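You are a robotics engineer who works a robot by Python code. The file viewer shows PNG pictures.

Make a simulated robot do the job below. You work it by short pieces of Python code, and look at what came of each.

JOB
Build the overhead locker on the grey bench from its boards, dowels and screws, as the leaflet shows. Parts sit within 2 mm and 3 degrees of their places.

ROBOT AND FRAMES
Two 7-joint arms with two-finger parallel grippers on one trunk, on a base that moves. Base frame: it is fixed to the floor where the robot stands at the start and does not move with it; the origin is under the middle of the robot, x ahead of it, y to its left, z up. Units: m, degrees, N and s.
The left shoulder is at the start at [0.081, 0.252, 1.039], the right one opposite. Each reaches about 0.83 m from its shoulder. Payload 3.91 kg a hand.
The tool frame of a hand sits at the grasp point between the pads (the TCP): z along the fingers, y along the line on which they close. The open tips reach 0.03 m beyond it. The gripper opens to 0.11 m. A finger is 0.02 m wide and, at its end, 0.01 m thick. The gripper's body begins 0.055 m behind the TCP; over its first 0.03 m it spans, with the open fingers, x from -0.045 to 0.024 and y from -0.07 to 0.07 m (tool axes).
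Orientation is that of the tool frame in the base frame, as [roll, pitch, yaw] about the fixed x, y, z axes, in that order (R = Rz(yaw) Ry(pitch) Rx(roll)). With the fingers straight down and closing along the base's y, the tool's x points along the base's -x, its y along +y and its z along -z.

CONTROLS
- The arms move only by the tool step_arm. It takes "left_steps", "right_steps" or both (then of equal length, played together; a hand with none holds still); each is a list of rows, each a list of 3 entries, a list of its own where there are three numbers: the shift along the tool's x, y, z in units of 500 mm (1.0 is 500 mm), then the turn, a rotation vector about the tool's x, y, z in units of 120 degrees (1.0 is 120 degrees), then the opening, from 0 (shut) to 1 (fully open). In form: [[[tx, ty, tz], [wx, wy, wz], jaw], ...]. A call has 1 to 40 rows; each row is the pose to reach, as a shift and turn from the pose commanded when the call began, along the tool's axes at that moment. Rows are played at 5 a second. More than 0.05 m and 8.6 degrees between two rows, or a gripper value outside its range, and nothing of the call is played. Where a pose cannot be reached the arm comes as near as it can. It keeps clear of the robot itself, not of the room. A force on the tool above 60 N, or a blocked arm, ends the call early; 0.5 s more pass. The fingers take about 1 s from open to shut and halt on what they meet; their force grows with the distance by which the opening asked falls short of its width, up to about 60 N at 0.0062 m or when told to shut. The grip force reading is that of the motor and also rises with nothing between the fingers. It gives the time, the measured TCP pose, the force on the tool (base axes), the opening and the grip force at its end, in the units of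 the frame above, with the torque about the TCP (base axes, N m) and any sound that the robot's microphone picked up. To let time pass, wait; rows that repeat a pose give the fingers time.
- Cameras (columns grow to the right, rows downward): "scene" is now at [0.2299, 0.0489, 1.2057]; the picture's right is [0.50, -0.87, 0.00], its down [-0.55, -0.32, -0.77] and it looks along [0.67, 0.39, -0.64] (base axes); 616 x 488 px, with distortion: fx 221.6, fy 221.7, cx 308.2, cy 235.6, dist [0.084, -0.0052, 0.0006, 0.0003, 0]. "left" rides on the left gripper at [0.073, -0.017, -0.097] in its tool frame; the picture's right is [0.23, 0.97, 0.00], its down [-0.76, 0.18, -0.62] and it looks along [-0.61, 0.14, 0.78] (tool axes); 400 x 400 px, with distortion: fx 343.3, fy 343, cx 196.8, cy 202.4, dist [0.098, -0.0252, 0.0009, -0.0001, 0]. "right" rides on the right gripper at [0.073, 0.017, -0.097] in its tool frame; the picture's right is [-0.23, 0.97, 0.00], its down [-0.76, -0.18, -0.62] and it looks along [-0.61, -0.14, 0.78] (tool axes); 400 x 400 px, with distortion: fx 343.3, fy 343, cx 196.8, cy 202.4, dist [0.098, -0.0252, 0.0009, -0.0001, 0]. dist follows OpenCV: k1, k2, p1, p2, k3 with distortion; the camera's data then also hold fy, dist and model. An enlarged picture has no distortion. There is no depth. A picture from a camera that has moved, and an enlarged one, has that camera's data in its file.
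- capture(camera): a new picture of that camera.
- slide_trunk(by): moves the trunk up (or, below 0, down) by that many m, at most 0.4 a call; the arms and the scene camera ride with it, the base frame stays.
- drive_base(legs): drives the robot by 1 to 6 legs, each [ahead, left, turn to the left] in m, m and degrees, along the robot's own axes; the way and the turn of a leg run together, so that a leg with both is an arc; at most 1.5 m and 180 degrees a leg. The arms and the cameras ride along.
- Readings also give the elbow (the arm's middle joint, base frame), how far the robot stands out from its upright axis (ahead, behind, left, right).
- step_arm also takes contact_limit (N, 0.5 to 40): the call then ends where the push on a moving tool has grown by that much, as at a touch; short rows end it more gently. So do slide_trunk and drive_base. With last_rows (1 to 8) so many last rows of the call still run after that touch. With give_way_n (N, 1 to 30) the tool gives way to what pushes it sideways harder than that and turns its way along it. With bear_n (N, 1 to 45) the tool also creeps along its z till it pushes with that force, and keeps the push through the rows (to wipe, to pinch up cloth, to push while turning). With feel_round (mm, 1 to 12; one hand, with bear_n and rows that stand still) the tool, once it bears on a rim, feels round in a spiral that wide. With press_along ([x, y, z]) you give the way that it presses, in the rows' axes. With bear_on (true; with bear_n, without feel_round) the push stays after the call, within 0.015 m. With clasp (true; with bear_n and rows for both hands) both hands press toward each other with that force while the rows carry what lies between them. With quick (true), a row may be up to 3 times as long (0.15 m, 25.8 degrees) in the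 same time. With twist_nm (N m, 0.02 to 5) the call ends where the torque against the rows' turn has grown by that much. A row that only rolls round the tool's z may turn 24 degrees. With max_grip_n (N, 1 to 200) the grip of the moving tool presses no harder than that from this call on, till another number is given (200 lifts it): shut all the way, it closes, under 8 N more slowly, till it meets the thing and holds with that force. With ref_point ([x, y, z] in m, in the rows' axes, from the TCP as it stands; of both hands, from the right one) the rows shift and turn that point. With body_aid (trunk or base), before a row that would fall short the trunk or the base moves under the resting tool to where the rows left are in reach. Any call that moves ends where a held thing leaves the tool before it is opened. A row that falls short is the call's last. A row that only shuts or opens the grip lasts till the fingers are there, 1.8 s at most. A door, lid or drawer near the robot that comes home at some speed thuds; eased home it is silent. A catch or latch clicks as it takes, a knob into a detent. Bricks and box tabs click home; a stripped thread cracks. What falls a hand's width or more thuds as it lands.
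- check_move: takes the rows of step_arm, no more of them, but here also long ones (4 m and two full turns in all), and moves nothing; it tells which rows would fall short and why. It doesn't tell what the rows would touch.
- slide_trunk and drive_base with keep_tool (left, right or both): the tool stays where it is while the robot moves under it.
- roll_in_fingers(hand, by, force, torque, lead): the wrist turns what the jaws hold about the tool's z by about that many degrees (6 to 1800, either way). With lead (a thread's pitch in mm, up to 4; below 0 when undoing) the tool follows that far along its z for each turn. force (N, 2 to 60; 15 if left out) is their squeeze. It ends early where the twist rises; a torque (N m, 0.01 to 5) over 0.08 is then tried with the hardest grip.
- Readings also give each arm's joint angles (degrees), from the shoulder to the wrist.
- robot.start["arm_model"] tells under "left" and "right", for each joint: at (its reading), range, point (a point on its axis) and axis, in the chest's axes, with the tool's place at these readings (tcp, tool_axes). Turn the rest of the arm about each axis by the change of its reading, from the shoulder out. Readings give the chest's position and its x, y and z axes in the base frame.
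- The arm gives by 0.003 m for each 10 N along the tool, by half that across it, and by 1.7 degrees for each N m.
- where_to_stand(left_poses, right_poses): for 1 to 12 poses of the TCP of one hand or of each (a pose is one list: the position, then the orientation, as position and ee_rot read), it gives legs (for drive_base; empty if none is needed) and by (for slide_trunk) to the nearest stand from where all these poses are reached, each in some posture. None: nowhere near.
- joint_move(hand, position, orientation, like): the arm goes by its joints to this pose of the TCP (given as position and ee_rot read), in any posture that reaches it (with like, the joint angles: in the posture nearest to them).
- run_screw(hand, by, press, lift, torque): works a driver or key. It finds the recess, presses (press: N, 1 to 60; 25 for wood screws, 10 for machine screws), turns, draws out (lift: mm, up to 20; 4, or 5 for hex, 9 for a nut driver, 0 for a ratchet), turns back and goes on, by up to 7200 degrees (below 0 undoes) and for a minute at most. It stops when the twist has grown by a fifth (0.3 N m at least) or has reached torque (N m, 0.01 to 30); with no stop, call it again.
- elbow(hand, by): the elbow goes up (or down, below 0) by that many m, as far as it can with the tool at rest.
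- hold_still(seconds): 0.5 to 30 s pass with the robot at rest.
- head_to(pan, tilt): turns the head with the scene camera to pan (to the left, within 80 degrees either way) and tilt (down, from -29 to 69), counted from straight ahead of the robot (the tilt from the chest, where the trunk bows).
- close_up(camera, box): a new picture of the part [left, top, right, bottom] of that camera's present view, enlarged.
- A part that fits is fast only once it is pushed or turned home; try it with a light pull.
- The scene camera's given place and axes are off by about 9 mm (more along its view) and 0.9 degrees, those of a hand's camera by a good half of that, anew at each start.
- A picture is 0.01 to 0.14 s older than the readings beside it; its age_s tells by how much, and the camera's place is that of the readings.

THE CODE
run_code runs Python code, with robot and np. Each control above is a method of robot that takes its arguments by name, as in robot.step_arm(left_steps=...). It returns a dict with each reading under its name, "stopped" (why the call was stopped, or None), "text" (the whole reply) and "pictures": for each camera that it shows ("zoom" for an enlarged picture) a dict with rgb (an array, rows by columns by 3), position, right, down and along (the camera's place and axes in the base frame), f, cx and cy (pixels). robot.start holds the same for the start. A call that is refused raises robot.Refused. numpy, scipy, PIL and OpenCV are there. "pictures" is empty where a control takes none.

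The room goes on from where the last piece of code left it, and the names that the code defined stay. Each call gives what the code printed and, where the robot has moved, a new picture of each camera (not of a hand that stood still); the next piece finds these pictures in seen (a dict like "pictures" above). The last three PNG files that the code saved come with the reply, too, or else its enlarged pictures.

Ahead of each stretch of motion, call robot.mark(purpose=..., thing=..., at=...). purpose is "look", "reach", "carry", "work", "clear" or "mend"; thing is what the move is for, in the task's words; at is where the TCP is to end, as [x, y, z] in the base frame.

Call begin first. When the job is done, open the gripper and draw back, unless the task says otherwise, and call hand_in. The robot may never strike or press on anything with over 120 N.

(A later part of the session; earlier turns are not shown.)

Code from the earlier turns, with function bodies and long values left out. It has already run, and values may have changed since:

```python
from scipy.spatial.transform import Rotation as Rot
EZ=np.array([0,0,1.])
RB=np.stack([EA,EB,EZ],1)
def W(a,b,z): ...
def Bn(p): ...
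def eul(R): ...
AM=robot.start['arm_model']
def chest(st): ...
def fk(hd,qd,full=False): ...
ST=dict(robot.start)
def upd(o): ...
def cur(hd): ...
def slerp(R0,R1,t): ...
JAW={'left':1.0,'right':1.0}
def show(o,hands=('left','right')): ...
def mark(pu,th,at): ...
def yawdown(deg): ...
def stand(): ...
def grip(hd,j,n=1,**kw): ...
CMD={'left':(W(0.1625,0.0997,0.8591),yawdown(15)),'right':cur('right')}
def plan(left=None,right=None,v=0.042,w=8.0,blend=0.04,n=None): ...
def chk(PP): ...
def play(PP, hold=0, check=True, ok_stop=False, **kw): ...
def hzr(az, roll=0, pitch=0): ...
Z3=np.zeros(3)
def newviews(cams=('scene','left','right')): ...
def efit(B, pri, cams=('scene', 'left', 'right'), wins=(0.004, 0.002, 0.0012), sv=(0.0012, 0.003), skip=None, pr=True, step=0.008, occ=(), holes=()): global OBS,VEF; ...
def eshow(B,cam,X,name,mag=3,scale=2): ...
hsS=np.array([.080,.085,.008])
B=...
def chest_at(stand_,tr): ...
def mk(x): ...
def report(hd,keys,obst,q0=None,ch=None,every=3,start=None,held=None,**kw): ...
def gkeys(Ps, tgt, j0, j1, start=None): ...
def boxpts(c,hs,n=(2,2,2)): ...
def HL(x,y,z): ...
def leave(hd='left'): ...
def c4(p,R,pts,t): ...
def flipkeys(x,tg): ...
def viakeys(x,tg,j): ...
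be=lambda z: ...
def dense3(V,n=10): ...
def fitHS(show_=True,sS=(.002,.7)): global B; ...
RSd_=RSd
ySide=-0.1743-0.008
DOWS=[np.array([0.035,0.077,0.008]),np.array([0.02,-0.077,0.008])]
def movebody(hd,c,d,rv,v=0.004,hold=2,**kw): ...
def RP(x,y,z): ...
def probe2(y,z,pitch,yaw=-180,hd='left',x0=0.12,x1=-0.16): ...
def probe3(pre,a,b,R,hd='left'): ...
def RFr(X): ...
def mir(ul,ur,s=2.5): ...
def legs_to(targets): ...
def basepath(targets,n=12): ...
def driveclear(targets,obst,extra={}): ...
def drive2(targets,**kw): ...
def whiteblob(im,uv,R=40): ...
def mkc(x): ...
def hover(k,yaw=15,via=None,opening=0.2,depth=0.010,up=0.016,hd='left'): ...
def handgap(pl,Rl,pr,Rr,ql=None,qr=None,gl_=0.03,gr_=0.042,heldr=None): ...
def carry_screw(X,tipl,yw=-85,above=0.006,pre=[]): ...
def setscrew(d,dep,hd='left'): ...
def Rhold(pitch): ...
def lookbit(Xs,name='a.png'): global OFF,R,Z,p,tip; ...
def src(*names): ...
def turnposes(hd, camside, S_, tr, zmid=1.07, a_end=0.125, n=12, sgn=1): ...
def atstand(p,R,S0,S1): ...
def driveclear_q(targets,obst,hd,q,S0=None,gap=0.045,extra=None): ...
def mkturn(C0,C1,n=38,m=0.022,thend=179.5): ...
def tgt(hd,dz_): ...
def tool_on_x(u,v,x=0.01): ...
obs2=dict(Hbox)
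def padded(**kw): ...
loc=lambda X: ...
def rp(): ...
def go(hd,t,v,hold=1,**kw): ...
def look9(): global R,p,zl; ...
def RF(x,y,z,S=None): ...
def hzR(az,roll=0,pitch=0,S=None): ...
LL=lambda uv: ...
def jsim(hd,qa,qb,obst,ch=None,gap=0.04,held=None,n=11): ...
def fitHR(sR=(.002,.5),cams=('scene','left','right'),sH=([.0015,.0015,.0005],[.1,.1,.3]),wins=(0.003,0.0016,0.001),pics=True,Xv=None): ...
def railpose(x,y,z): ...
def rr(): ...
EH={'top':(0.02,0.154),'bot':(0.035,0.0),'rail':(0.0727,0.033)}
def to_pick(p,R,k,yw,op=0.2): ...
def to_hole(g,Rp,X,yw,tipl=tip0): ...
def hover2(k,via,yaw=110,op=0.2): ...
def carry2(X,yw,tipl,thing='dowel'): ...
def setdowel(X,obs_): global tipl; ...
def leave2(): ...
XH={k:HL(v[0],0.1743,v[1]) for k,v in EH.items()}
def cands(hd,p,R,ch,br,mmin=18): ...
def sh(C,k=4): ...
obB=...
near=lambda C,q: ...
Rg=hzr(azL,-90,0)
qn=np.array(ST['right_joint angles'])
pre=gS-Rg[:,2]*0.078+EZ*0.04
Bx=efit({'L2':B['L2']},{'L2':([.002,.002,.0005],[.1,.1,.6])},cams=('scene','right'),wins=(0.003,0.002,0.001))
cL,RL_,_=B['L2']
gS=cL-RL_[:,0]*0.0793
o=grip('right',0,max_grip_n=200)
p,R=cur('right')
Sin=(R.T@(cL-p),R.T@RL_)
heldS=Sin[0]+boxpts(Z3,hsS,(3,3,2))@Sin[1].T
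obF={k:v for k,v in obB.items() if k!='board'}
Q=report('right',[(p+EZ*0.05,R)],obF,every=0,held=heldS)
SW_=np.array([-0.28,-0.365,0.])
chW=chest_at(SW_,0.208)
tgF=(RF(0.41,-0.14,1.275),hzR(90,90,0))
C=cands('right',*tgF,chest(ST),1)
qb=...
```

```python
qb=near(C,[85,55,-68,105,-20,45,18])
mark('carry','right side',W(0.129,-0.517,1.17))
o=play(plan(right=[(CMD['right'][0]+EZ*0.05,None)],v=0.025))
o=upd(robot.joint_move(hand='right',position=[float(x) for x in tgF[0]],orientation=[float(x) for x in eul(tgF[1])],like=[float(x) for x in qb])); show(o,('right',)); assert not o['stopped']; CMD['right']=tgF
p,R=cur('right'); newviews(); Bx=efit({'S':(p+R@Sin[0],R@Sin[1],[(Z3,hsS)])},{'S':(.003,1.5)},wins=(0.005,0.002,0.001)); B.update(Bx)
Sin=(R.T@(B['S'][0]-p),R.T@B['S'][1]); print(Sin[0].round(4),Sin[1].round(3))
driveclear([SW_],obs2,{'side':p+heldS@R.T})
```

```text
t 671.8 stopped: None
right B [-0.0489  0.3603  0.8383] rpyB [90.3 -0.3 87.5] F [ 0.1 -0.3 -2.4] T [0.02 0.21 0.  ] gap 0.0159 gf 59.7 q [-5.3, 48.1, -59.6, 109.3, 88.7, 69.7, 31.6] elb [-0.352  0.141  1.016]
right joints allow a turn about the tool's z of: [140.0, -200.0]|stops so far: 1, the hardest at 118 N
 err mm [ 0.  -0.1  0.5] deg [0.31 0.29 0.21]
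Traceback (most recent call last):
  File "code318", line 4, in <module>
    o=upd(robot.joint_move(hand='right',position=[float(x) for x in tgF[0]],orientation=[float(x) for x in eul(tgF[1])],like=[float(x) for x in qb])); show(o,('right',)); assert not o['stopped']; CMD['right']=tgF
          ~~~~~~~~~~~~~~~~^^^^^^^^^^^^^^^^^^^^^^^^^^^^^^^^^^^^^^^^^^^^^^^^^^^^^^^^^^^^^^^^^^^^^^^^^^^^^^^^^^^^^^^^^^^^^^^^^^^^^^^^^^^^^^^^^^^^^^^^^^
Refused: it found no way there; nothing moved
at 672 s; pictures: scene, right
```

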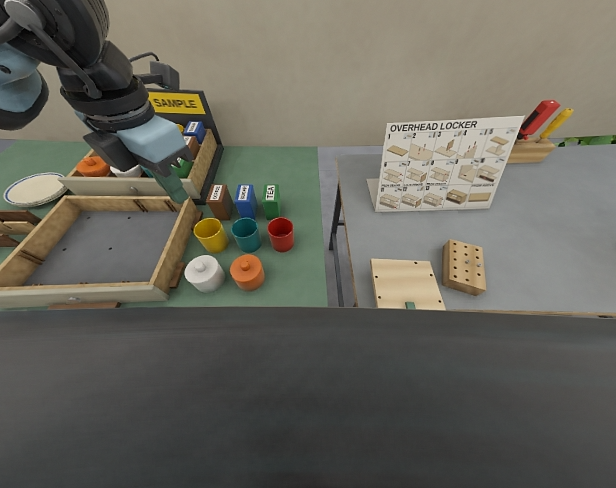

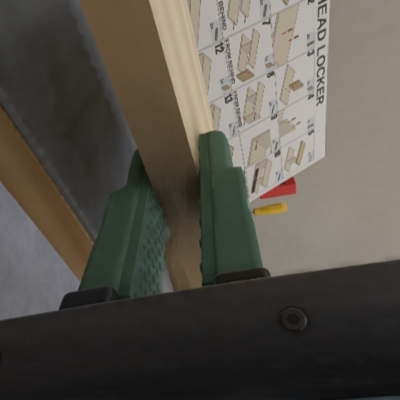

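```python
print(tgF, qb, list(obF.keys()), list(obs2.keys()))
print(ST['right_joint angles'], CMD['right'], JAW)
print(AM['right']['Rg'])
jsim('right',ST['right_joint angles'],qb,obF,gap=0.016,held=heldS)
print(heldS.shape, heldS.min(0), heldS.max(0), Sin, hsS)
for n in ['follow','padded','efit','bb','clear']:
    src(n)
```

```text
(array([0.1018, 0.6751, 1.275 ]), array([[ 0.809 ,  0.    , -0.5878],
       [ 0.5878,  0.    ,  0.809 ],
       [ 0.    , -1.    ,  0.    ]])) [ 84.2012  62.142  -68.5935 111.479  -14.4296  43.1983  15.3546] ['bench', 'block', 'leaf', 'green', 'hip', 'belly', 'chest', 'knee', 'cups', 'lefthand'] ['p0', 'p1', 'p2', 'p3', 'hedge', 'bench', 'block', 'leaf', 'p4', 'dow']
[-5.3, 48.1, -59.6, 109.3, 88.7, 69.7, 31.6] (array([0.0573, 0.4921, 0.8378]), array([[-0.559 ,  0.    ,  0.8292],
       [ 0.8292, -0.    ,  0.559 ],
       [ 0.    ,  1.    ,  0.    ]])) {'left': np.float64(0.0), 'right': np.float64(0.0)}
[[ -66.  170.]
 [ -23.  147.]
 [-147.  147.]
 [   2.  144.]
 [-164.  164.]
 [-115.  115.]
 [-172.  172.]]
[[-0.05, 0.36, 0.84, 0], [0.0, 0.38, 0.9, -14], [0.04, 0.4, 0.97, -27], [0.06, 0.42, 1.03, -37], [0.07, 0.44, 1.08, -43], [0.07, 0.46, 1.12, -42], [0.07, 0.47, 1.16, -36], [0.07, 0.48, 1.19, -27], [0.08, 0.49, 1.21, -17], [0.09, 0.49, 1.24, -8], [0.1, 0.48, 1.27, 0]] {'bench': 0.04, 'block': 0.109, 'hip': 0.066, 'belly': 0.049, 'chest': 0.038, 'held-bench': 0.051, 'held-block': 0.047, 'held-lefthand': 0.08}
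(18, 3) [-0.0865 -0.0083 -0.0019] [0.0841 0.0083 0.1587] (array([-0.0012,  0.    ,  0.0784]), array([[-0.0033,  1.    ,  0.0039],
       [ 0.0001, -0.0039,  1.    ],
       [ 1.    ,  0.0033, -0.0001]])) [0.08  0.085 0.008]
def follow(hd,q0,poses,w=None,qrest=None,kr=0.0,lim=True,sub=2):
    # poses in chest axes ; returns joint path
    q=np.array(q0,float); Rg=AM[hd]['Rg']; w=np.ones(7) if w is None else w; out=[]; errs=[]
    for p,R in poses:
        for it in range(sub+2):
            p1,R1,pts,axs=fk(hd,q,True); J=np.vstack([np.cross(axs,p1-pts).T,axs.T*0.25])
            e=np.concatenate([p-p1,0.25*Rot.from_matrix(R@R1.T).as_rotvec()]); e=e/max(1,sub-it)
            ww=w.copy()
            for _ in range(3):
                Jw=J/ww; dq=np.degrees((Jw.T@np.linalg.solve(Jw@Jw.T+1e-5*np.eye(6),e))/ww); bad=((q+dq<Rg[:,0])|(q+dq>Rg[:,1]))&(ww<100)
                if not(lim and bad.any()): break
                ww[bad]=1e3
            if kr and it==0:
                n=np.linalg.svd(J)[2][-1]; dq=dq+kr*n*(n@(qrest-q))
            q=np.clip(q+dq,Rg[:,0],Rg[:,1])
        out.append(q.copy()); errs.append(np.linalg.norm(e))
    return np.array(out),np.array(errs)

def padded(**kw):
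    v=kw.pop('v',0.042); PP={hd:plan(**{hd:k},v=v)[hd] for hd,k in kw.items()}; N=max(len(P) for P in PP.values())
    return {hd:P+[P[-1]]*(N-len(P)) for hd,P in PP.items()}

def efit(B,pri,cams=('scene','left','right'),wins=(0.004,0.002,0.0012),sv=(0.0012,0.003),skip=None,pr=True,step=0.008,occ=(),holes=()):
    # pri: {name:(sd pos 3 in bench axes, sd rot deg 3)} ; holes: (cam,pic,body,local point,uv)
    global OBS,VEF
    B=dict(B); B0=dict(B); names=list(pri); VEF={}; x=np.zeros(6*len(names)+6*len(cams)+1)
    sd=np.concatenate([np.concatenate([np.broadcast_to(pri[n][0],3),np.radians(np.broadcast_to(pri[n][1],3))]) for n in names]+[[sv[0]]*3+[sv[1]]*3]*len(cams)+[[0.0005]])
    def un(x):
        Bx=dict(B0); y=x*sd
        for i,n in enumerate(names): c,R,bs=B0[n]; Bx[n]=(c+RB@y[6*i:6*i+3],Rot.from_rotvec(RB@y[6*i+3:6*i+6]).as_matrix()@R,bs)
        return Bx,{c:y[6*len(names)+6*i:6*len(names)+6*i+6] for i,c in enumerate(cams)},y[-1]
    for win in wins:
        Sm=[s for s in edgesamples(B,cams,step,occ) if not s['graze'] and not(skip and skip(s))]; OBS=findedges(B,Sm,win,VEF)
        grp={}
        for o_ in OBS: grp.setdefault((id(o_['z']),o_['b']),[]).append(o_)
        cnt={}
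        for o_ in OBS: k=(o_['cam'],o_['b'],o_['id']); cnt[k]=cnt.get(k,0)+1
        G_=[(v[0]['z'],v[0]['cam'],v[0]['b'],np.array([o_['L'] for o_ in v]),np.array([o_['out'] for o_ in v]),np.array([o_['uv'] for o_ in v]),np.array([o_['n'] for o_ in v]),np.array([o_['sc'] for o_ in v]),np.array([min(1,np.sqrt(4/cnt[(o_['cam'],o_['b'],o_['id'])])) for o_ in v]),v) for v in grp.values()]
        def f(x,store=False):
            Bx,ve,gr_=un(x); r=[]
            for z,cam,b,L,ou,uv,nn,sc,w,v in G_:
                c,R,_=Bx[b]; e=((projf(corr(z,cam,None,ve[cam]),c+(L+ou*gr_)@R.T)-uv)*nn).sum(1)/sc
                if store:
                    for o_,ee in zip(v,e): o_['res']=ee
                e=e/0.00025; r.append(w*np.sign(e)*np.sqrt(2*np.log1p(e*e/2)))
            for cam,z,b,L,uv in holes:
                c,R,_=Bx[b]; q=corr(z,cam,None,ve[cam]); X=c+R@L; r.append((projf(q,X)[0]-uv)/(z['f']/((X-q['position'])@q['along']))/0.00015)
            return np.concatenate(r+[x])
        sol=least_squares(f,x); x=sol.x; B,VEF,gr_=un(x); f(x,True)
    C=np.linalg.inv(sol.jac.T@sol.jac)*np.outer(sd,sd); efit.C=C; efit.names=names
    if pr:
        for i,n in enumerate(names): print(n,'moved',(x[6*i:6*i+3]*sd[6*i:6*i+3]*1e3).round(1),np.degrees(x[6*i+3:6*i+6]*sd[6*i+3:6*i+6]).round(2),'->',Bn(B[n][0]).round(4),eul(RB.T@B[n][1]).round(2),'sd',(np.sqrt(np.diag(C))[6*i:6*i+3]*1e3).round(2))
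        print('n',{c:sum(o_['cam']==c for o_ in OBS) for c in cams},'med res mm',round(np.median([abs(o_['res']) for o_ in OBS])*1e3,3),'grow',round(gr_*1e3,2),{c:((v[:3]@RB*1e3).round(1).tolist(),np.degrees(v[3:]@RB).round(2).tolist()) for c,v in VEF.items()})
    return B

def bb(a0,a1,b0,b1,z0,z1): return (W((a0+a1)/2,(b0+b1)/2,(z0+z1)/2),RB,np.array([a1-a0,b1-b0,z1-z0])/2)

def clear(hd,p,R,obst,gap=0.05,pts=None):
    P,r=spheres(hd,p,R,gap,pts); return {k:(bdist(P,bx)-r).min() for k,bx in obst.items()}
at 672 s; pictures: none, as the robot has not moved
```

```python
cp,cR=chest(ST); qa=np.array(ST['right_joint angles'])
Ps=[]
for t in np.linspace(0,1,13):
    p_,R_=fk('right',qa*(1-t)+qb*t); Ps.append((cp+cR@p_,cR@R_))
ks=gkeys(Ps,tgF,0,0,start=CMD['right'])
Q=report('right',ks,obF,held=heldS)
PP=plan(right=ks); print(len(PP['right'])); print(chk(PP))
```

```text
0 [-5, 48, -60, 109, 87, 70, 31] elb [-0.35, 0.14, 1.01] tcp [-0.04, 0.36, 0.84] 
   3 [5, 49, -60, 110, 75, 66, 30] elb [-0.31, 0.14, 1.02] tcp [0.01, 0.39, 0.92] 
   6 [15, 51, -60, 110, 61, 62, 28] elb [-0.27, 0.13, 1.03] tcp [0.05, 0.41, 1.0] 
   9 [26, 53, -60, 110, 48, 58, 26] elb [-0.23, 0.12, 1.05] tcp [0.06, 0.44, 1.07] 
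   12 [37, 54, -60, 111, 34, 55, 25] elb [-0.19, 0.12, 1.07] tcp [0.07, 0.46, 1.12] 
   15 [48, 56, -61, 111, 20, 52, 24] elb [-0.17, 0.11, 1.1] tcp [0.07, 0.48, 1.17] 
   18 [59, 58, -61, 111, 7, 49, 22] elb [-0.15, 0.1, 1.14] tcp [0.07, 0.49, 1.2] 
   21 [70, 60, -62, 112, -7, 46, 21] elb [-0.14, 0.1, 1.17] tcp [0.08, 0.49, 1.24] 
   24 [78, 61, -62, 112, -18, 44, 20] elb [-0.13, 0.09, 1.2] tcp [0.1, 0.48, 1.27] 
   25 [79, 61, -62, 112, -19, 44, 20] elb [-0.13, 0.09, 1.21] tcp [0.1, 0.48, 1.27] 
rows 26 margin 45.0 maxstep 5.0 maxerr 0.0 {'bench': (0.044, 0), 'belly': (0.049, 0), 'chest': (0.038, 25), 'held-bench': (0.057, 0), 'held-block': (0.05, 0)}
26
every row is in reach
at 672 s; pictures: scene
```

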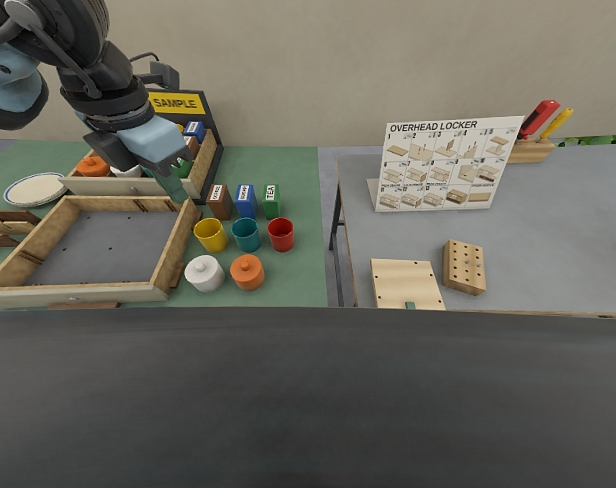

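```python
robot.mark(purpose='carry',thing='right side board',at=tgF[0].round(3).tolist())
o=play(PP); show(o); print(ST['right_joint angles'],ST['right_finger_gap'])
```

```text
t 677.4 stopped: None
right B [0.0963 0.481  1.2749] rpyB [-90.    0.1  -0.9] F [ 0.7 -0.2 -2.6] T [-0.16 -0.    0.  ] gap 0.0159 gf 60.4 q [78.4, 61.0, -61.0, 111.9, -19.9, 43.8, 20.2] elb [-0.132  0.094  1.204]
right joints allow a turn about the tool's z of: [200.0, -230.0]|stops so far: 1, the hardest at 118 N
 err mm [ 0.2  0.6 -0.1] deg [ 0.   0.1 -0.2]
t 677.4 stopped: None
left B [0.05   0.8382 1.1891] rpyB [-179.6    0.1  -30.4] F [-0.4  0.1  0.7] T [ 0.03 -0.05  0.03] gap 0.0002 gf 46.1 q [107.5, 50.3, -77.0, 119.7, -75.1, 104.4, 42.1] elb [-0.066  1.112  1.296]
right B [0.0963 0.481  1.2749] rpyB [-90.    0.1  -0.9] F [ 0.7 -0.2 -2.6] T [-0.16 -0.    0.  ] gap 0.0159 gf 60.4 q [78.4, 61.0, -61.0, 111.9, -19.9, 43.8, 20.2] elb [-0.132  0.094  1.204]
right joints allow a turn about the tool's z of: [200.0, -230.0]|stops so far: 1, the hardest at 118 N
[78.4, 61.0, -61.0, 111.9, -19.9, 43.8, 20.2] 0.0159
at 677 s; pictures: scene, right
```

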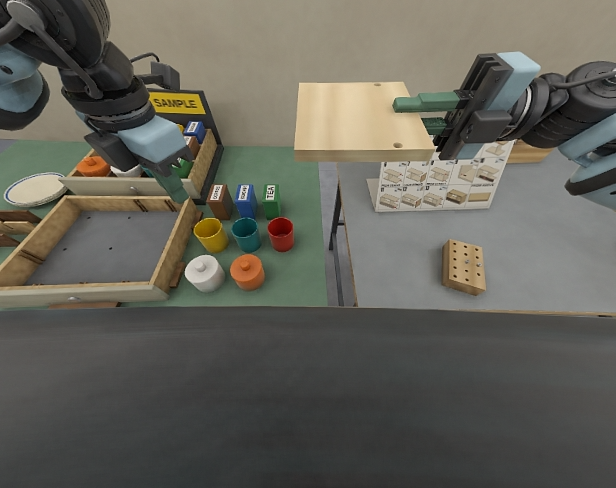

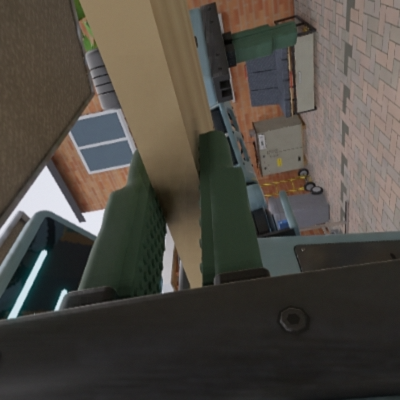

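```python
newviews()
p,R=cur('right')
Bx=efit({'S':(p+R@Sin[0],R@Sin[1],[(Z3,hsS)])},{'S':(.002,.7)},cams=('scene','right'),wins=(0.003,0.0016,0.001))
c,R_,_=Bx['S']; print('Sin new',(R.T@(c-p)).round(4),(R.T@R_).round(4))
eshow(Bx,'scene',c,'a.png',3.6,2)
SW_=(-0.28,-0.365,0)
driveclear([SW_],obs2,{'side':p+heldS@R.T})
print(legs_to([SW_]))
print(RSd_,ySide,DOWS,XH,EH)
print(B['H'][0],B['H'][1],[ (np.round(x[0],4),np.round(x[1],4)) for x in B['H'][2]])
```

```text
S moved [-1.5  1.6  0. ] [-0.07  0.14 -0.04] -> [0.0948 0.561  1.2749] [-179.99    0.08   89.25] sd [1.15 1.2  0.91]
n {'scene': 97, 'right': 7} med res mm 0.021 grow -0.01 {'scene': ([0.6, -0.5, -0.2], [-0.01, -0.01, -0.04]), 'right': ([-0.0, -0.1, 0.2], [0.01, 0.0, 0.0])}
Sin new [-0.0027 -0.      0.0799] [[-0.0026  1.      0.0015]
 [ 0.0014 -0.0015  1.    ]
 [ 1.      0.0026 -0.0014]]
{('right', 'p0'): (0.047, [-0.29, -0.12, -0.18]), ('right', 'p2'): (0.084, [-0.28, -0.28, -0.06]), ('right', 'hedge'): (0.044, [-0.28, -0.37, 0.0]), ('right', 'p4'): (0.054, [-0.29, 0.05, -0.29]), ('right', 'dow'): (0.038, [-0.29, -0.12, -0.18])}
[[0.03822439081214161, -0.9902616965779706, 0.7000000000000028]]
[[ 1.  0.  0.]
 [ 0.  0.  1.]
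 [ 0. -1.  0.]] -0.18230000000000002 [array([0.035, 0.077, 0.008]), array([ 0.02 , -0.077,  0.008])] {'top': array([0.73  , 0.0169, 1.1431]), 'bot': array([ 0.5954, -0.0595,  1.1431]), 'rail': array([ 0.6009, -0.0103,  1.1431])} {'top': (0.02, 0.154), 'bot': (0.035, 0.0), 'rail': (0.0727, 0.033)}
[ 0.6156 -0.0881  0.9688] [[-0.5758  0.0002  0.8176]
 [ 0.8176 -0.0002  0.5758]
 [ 0.0002  1.     -0.0001]] [(array([0., 0., 0.]), array([0.08  , 0.1743, 0.008 ])), (array([-0.015 ,  0.0487,  0.077 ]), array([0.065, 0.008, 0.069])), (array([-0.015,  0.   ,  0.154]), array([0.065 , 0.1743, 0.008 ])), (array([ 0.    , -0.1823,  0.077 ]), array([0.08 , 0.008, 0.085])), (array([0.0725, 0.    , 0.0305]), array([0.0075, 0.1743, 0.0225]))]
at 677 s; pictures: a.png
```

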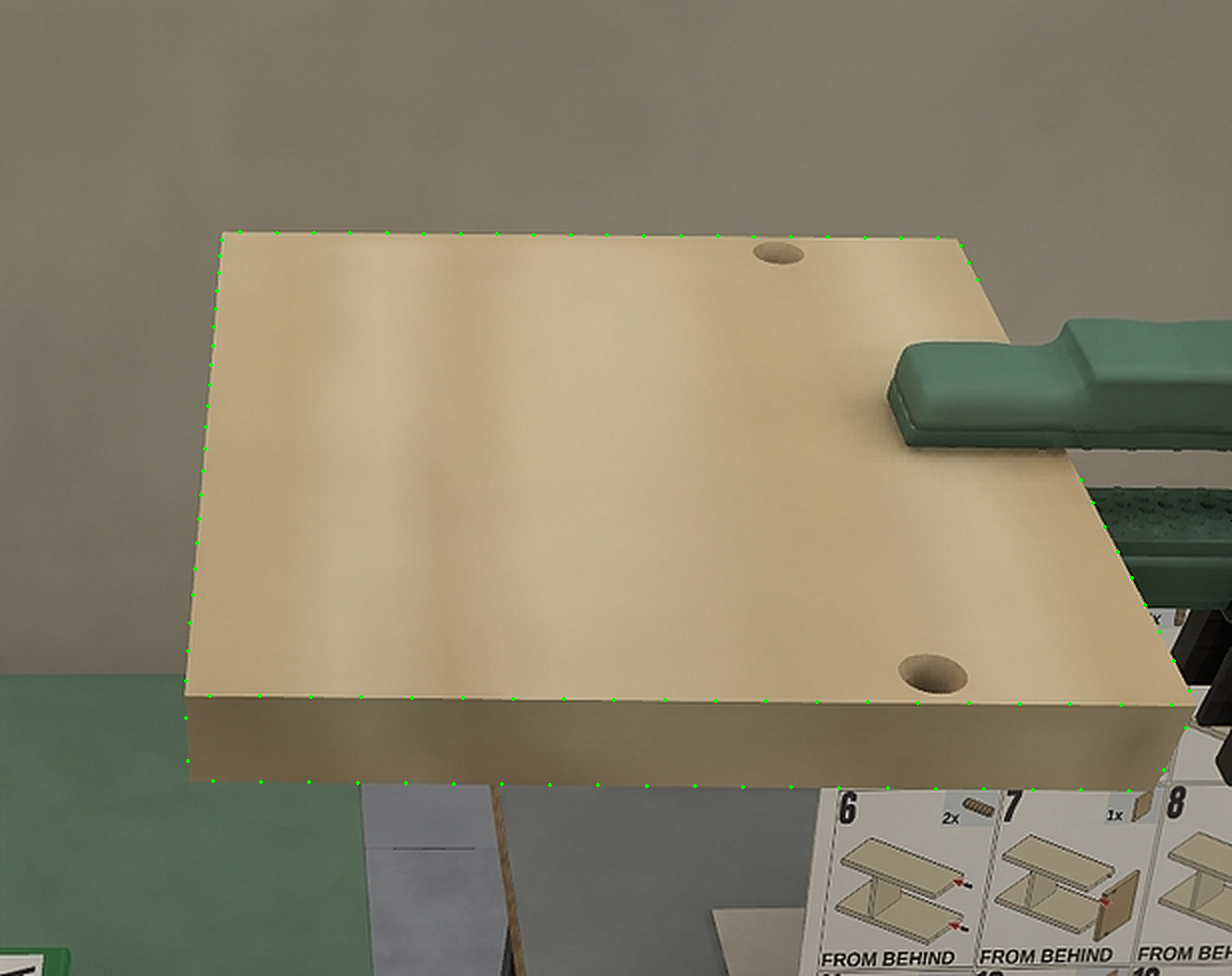

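```python
Sin=(np.array([-0.0018,0,0.0790]),R.T@R_)
robot.mark(purpose='carry',thing='right side board',at=W(0.13,-0.507,1.275).round(3).tolist())
o=drive2([SW_]); show(o)
```

```text
legs [[0.038, -0.99, 0.7]] None
stand [-0.2713 -0.3799  0.6   ] trunk [-0.508, 0.007] chestB [-0.2827 -0.3794  1.2582] pitch 8.7 out [0.511, 0.28, 0.558, 0.607] head [0.0, 54.9]
t 686.4 stopped: None
left B [ 0.0841 -0.1547  1.1906] rpyB [-179.5    0.1  -28.8] F [ 0.3  0.2 -1. ] T [-0.01  0.01 -0.01] gap 0.0002 gf 45.8 q [107.5, 50.3, -77.0, 119.7, -75.1, 104.4, 42.2] elb [-0.04   0.115  1.299]
right B [ 0.1417 -0.5117  1.2758] rpyB [-89.9   0.1   0.8] F [-0.3 -0.5 -1.9] T [-0.19 -0.03 -0.03] gap 0.0159 gf 59.7 q [78.3, 60.9, -61.0, 111.8, -19.8, 43.9, 20.2] elb [-0.077 -0.904  1.204]
stops so far: 1, the hardest at 118 N
at 686 s; pictures: scene, right, left
```

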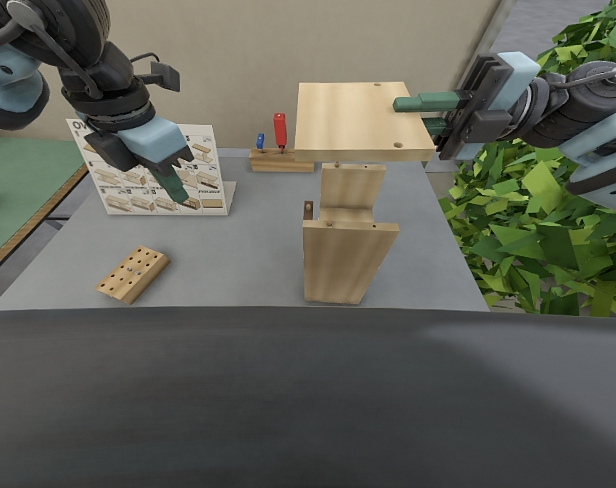

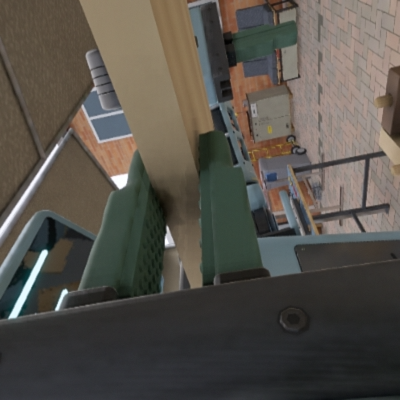

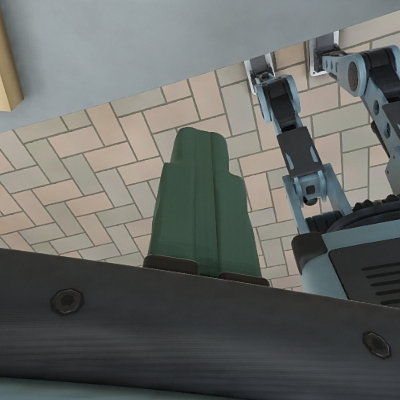

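```python
RSd_=np.array([[1,0,0],[0,0,-1],[0,1,0.]]); ySide=0.1823
DOWS=[np.array([0.035,-0.077,0.008]),np.array([0.02,0.077,0.008]),np.array([0.0725,-0.044,0.008])]
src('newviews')
p,R=cur('right'); newviews()
Bx=efit({'H':B['H'],'S':(p+R@Sin[0],R@Sin[1],[(Z3,hsS)])},{'H':([.004,.004,.001],[.2,.2,.6]),'S':(.0015,.3)},wins=(0.007,0.004,0.002,0.001))
eshow(Bx,'scene',HL(0,0.15,0.077),'a.png',2.4,2)
B.update(Bx)
cH,RH_,_=B['H']; c,R_,_=B['S']; RFin=RH_@RSd_; cF=HL(0,ySide,0.077); d=cF-c; rv=np.degrees(Rot.from_matrix(RFin@R_.T).as_rotvec()); print(d@RB*1e3,rv@RB)
```

```text
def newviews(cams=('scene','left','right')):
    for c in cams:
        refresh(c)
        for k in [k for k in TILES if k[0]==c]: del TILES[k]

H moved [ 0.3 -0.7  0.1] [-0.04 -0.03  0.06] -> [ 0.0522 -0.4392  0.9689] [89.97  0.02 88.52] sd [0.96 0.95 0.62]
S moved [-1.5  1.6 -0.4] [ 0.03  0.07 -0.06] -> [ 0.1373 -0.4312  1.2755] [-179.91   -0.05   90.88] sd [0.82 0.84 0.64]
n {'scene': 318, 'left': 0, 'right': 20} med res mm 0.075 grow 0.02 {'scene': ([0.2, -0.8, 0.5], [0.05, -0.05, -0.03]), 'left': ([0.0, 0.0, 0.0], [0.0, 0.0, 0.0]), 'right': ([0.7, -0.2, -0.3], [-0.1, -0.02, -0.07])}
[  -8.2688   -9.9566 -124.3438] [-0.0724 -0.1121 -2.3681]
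at 686 s; pictures: a.png
```

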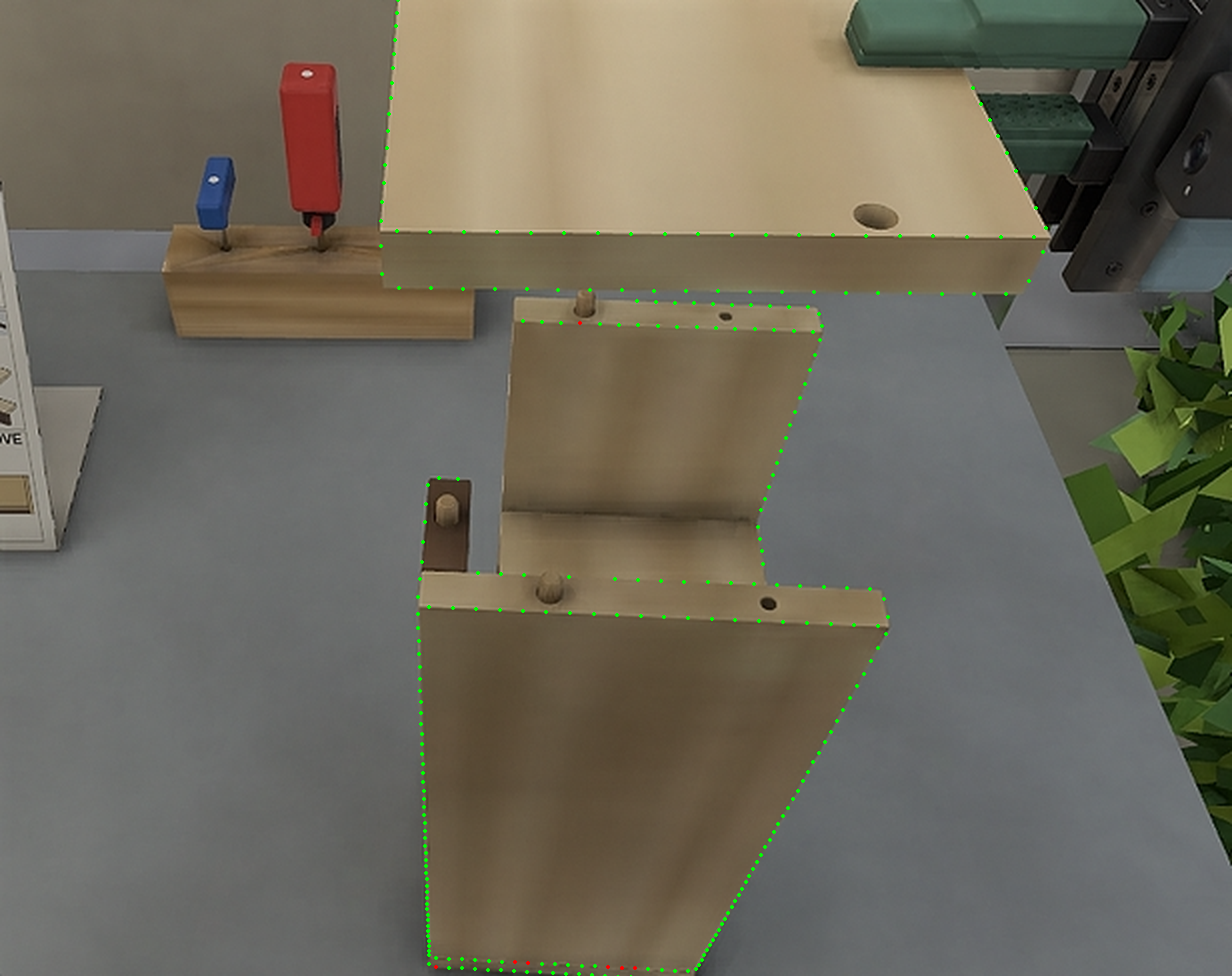

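```python
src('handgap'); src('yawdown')
def Starget(up):
    p,R=CMD['right']; pm,Rm=cur('right'); c,R_,_=B['S']; RFin=B['H'][1]@RSd_; cF=HL(0,ySide,0.077)+EZ*up; dR=RFin@R_.T
    return cF+dR@(pm-c)+(p-pm), dR@R
tR=Starget(0.016); print(Bn(tR[0]),eul(RB.T@tR[1]))
PRS=HL(0.052,0.1903,0.062); tL=(PRS+EZ*(0.016+0.03+0.03),yawdown(140))
kL=[(W(0.10,-0.25,1.235),slerp(CMD['left'][1],tL[1],0.5),0,0.05),tL+(0,)]
report('right',[tR+(0,)],obs2,held=heldS); report('left',kL,obs2)
PP=plan(left=kL,right=[tR+(0,)],v=0.03); print(chk(PP))
```

```text
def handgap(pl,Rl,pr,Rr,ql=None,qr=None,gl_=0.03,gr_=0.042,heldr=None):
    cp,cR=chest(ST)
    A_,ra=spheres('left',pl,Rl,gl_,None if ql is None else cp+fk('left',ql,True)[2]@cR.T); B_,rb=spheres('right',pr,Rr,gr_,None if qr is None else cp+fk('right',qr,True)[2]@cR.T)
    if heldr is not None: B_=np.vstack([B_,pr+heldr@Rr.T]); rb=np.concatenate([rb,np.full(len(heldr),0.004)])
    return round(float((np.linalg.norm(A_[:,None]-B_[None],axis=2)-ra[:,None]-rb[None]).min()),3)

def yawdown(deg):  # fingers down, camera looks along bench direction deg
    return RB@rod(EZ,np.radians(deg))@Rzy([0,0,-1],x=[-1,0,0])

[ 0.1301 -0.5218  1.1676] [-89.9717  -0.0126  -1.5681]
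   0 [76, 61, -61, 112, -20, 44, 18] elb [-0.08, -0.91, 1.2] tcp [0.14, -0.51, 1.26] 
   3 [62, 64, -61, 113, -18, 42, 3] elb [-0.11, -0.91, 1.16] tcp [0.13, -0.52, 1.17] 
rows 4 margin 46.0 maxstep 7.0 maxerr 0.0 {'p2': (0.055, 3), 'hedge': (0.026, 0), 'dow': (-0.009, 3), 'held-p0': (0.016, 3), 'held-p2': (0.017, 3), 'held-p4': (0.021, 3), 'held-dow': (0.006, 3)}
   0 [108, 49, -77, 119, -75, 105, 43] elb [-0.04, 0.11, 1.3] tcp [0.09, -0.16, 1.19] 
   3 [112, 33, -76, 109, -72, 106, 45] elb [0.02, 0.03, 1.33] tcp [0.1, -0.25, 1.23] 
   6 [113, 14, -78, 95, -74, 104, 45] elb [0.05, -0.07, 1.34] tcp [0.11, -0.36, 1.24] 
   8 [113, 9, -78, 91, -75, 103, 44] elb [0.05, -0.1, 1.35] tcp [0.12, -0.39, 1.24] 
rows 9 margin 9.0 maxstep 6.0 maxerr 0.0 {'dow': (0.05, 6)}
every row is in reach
at 686 s; pictures: scene
```

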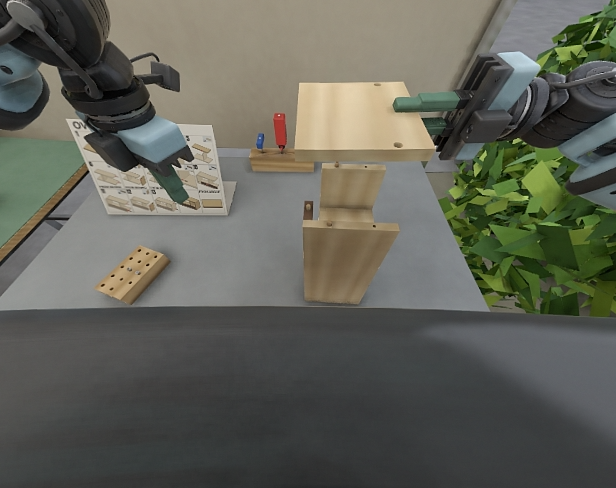

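```python
robot.mark(purpose='carry',thing='right side board',at=tR[0].round(3).tolist())
o=play(PP,hold=1); show(o)
d,rv,cF,RFin=fitHS()
```

```text
t 689.1 stopped: None
left B [ 0.1153 -0.3882  1.236 ] rpyB [179.7   0.2 -39.8] F [0.5 0.2 0.6] T [0.   0.02 0.  ] gap 0.0002 gf 45.7 q [117.7, 10.0, -83.7, 90.1, -70.6, 99.0, 42.0] elb [ 0.047 -0.095  1.367]
right B [ 0.128  -0.5225  1.1667] rpyB [-89.8   0.1  -1.4] F [-0.4 -0.3 -2.6] T [-0.23 -0.    0.02] gap 0.0159 gf 59.8 q [61.2, 63.4, -60.2, 113.2, -18.4, 42.5, 3.1] elb [-0.109 -0.913  1.162]
left joints allow a turn about the tool's z of: [210.0, -150.0]|right joints allow a turn about the tool's z of: [220.0, -210.0]|stops so far: 1, the hardest at 118 N
 err mm [-0.1  0.5  0.8] deg [-0.1   0.35  0.2 ]
 err mm [-2.1 -0.8 -0.9] deg [0.17 0.11 0.17]
t 689.1 stopped: None
left B [ 0.1153 -0.3882  1.236 ] rpyB [179.7   0.2 -39.8] F [0.5 0.2 0.6] T [0.   0.02 0.  ] gap 0.0002 gf 45.7 q [117.7, 10.0, -83.7, 90.1, -70.6, 99.0, 42.0] elb [ 0.047 -0.095  1.367]
right B [ 0.128  -0.5225  1.1667] rpyB [-89.8   0.1  -1.4] F [-0.4 -0.3 -2.6] T [-0.23 -0.    0.02] gap 0.0159 gf 59.8 q [61.2, 63.4, -60.2, 113.2, -18.4, 42.5, 3.1] elb [-0.109 -0.913  1.162]
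left joints allow a turn about the tool's z of: [210.0, -150.0]|right joints allow a turn about the tool's z of: [220.0, -210.0]|stops so far: 1, the hardest at 118 N
H moved [-0.6 -0.3  0.1] [-0.1   0.01 -0.  ] -> [ 0.0515 -0.4395  0.969 ] [89.98  0.12 88.51] sd [0.82 0.84 0.44]
S moved [-0.8  1.9 -0.4] [-0.08  0.05  0.02] -> [ 0.1273 -0.4417  1.1666] [-179.94   -0.04   88.77] sd [0.74 0.75 0.55]
n {'scene': 234, 'left': 17, 'right': 34} med res mm 0.059 grow -0.09 {'scene': ([0.1, -0.9, -0.4], [0.01, -0.04, -0.02]), 'left': ([-0.0, 0.3, 0.1], [0.01, 0.01, -0.03]), 'right': ([0.6, 0.1, -0.4], [-0.02, 0.01, -0.11])}
to go [  1.13   0.54 -15.25] turn [-0.16 -0.08 -0.26] at dowels [[1.3, 0.86, -15.45], [1.22, 0.17, -15.19], [1.47, 0.71, -15.51]]
at 689 s; pictures: scene, right, left, a.png, b.png
```

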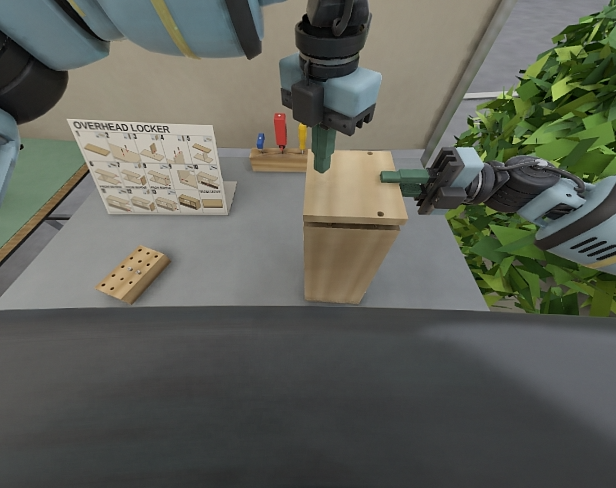

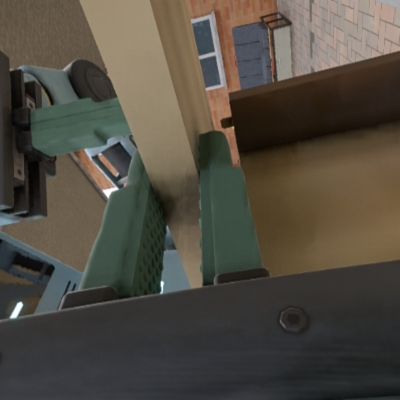

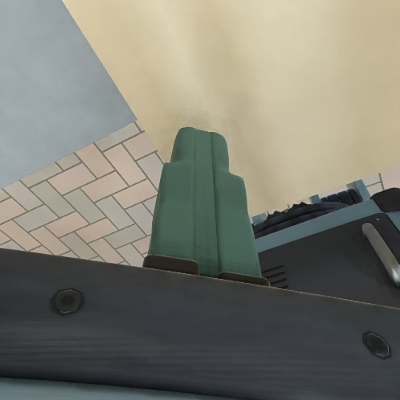

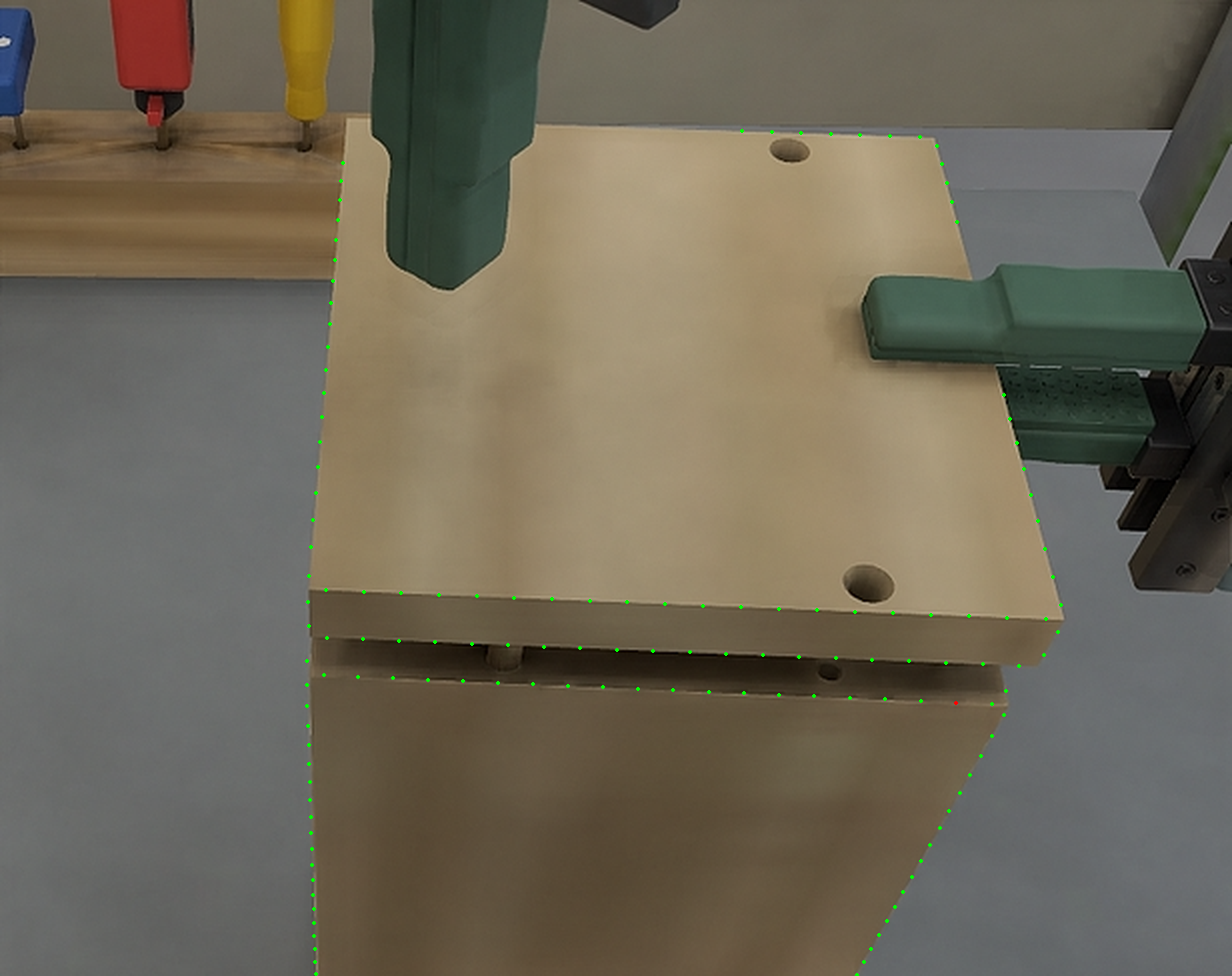

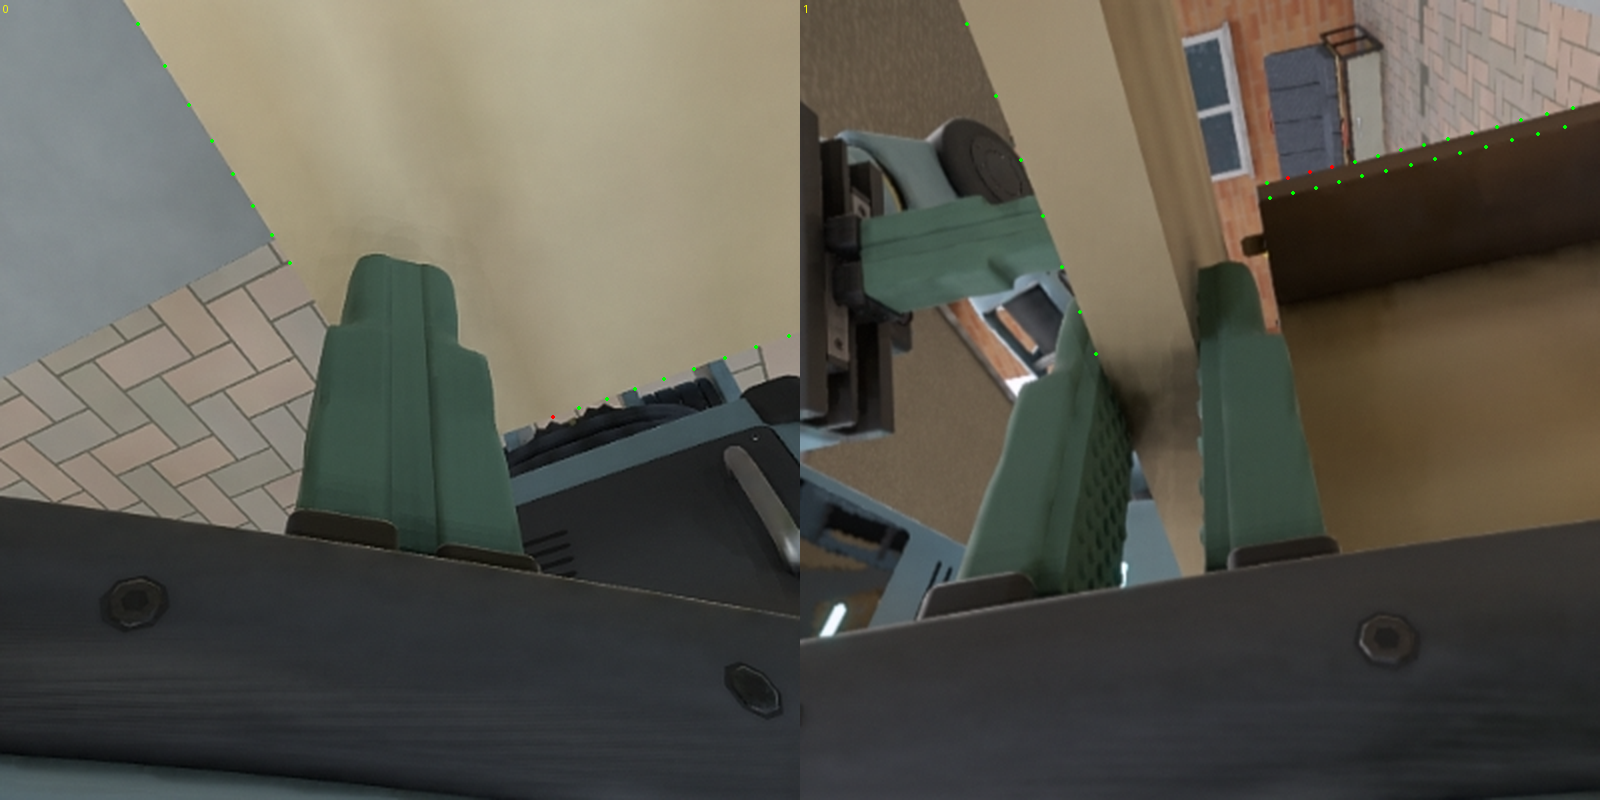

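```python
tR=Starget(0.0108)
PP=plan(right=[tR+(0,)],left=[(CMD['left'][0]-EZ*0.015,None,0)],v=0.012)
o=play(PP,hold=1); show(o)
d,rv,cF,RFin=fitHS(False)
```

```text
t 689.9 stopped: None
left B [ 0.1148 -0.3875  1.2194] rpyB [179.7   0.2 -39.9] F [ 0.4 -1.1 -0.4] T [0.01 0.01 0.  ] gap 0.0002 gf 46.4 q [116.4, 10.3, -84.6, 91.6, -71.8, 97.7, 42.6] elb [ 0.047 -0.089  1.36 ]
right B [ 0.1304 -0.5212  1.1628] rpyB [-90.2   0.1  -2. ] F [ 0.2 -0.  -1.5] T [-0.21 -0.    0.  ] gap 0.0159 gf 60.0 q [61.0, 63.5, -60.5, 113.5, -18.8, 41.8, 3.0] elb [-0.112 -0.916  1.16 ]
left joints allow a turn about the tool's z of: [210.0, -150.0]|right joints allow a turn about the tool's z of: [220.0, -210.0]|stops so far: 1, the hardest at 118 N
 err mm [-0.6  1.2 -0.8] deg [-0.1   0.35  0.1 ]
 err mm [-0.5  0.  -0.5] deg [-0.06  0.2  -0.18]
t 689.9 stopped: None
left B [ 0.1148 -0.3875  1.2194] rpyB [179.7   0.2 -39.9] F [ 0.4 -1.1 -0.4] T [0.01 0.01 0.  ] gap 0.0002 gf 46.4 q [116.4, 10.3, -84.6, 91.6, -71.8, 97.7, 42.6] elb [ 0.047 -0.089  1.36 ]
right B [ 0.1304 -0.5212  1.1628] rpyB [-90.2   0.1  -2. ] F [ 0.2 -0.  -1.5] T [-0.21 -0.    0.  ] gap 0.0159 gf 60.0 q [61.0, 63.5, -60.5, 113.5, -18.8, 41.8, 3.0] elb [-0.112 -0.916  1.16 ]
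left joints allow a turn about the tool's z of: [210.0, -150.0]|right joints allow a turn about the tool's z of: [220.0, -210.0]|stops so far: 1, the hardest at 118 N
H moved [0.7 0.3 0.2] [-0.02 -0.    0.  ] -> [ 0.0523 -0.4392  0.9692] [89.98  0.14 88.52] sd [0.79 0.77 0.44]
S moved [-2.3  1.6 -0.6] [-0.07  0.04  0.14] -> [ 0.1291 -0.4406  1.1619] [-179.95    0.34   88.28] sd [0.74 0.73 0.52]
n {'scene': 232, 'left': 16, 'right': 37} med res mm 0.07 grow -0.05 {'scene': ([0.7, -0.5, -0.3], [-0.01, -0.05, -0.01]), 'left': ([0.1, 0.2, -0.0], [0.01, -0.01, -0.0]), 'right': ([-0.5, -0.4, -0.6], [-0.06, 0.0, 0.0])}
to go [  0.12  -0.18 -10.42] turn [ 0.2  -0.08  0.23] at dowels [[-0.02, -0.46, -10.39], [0.06, 0.16, -10.25], [-0.17, -0.32, -10.22]]
at 690 s; pictures: scene, right, left, 2079_zoom.png, 2080_zoom.png, 2081_zoom.png
```

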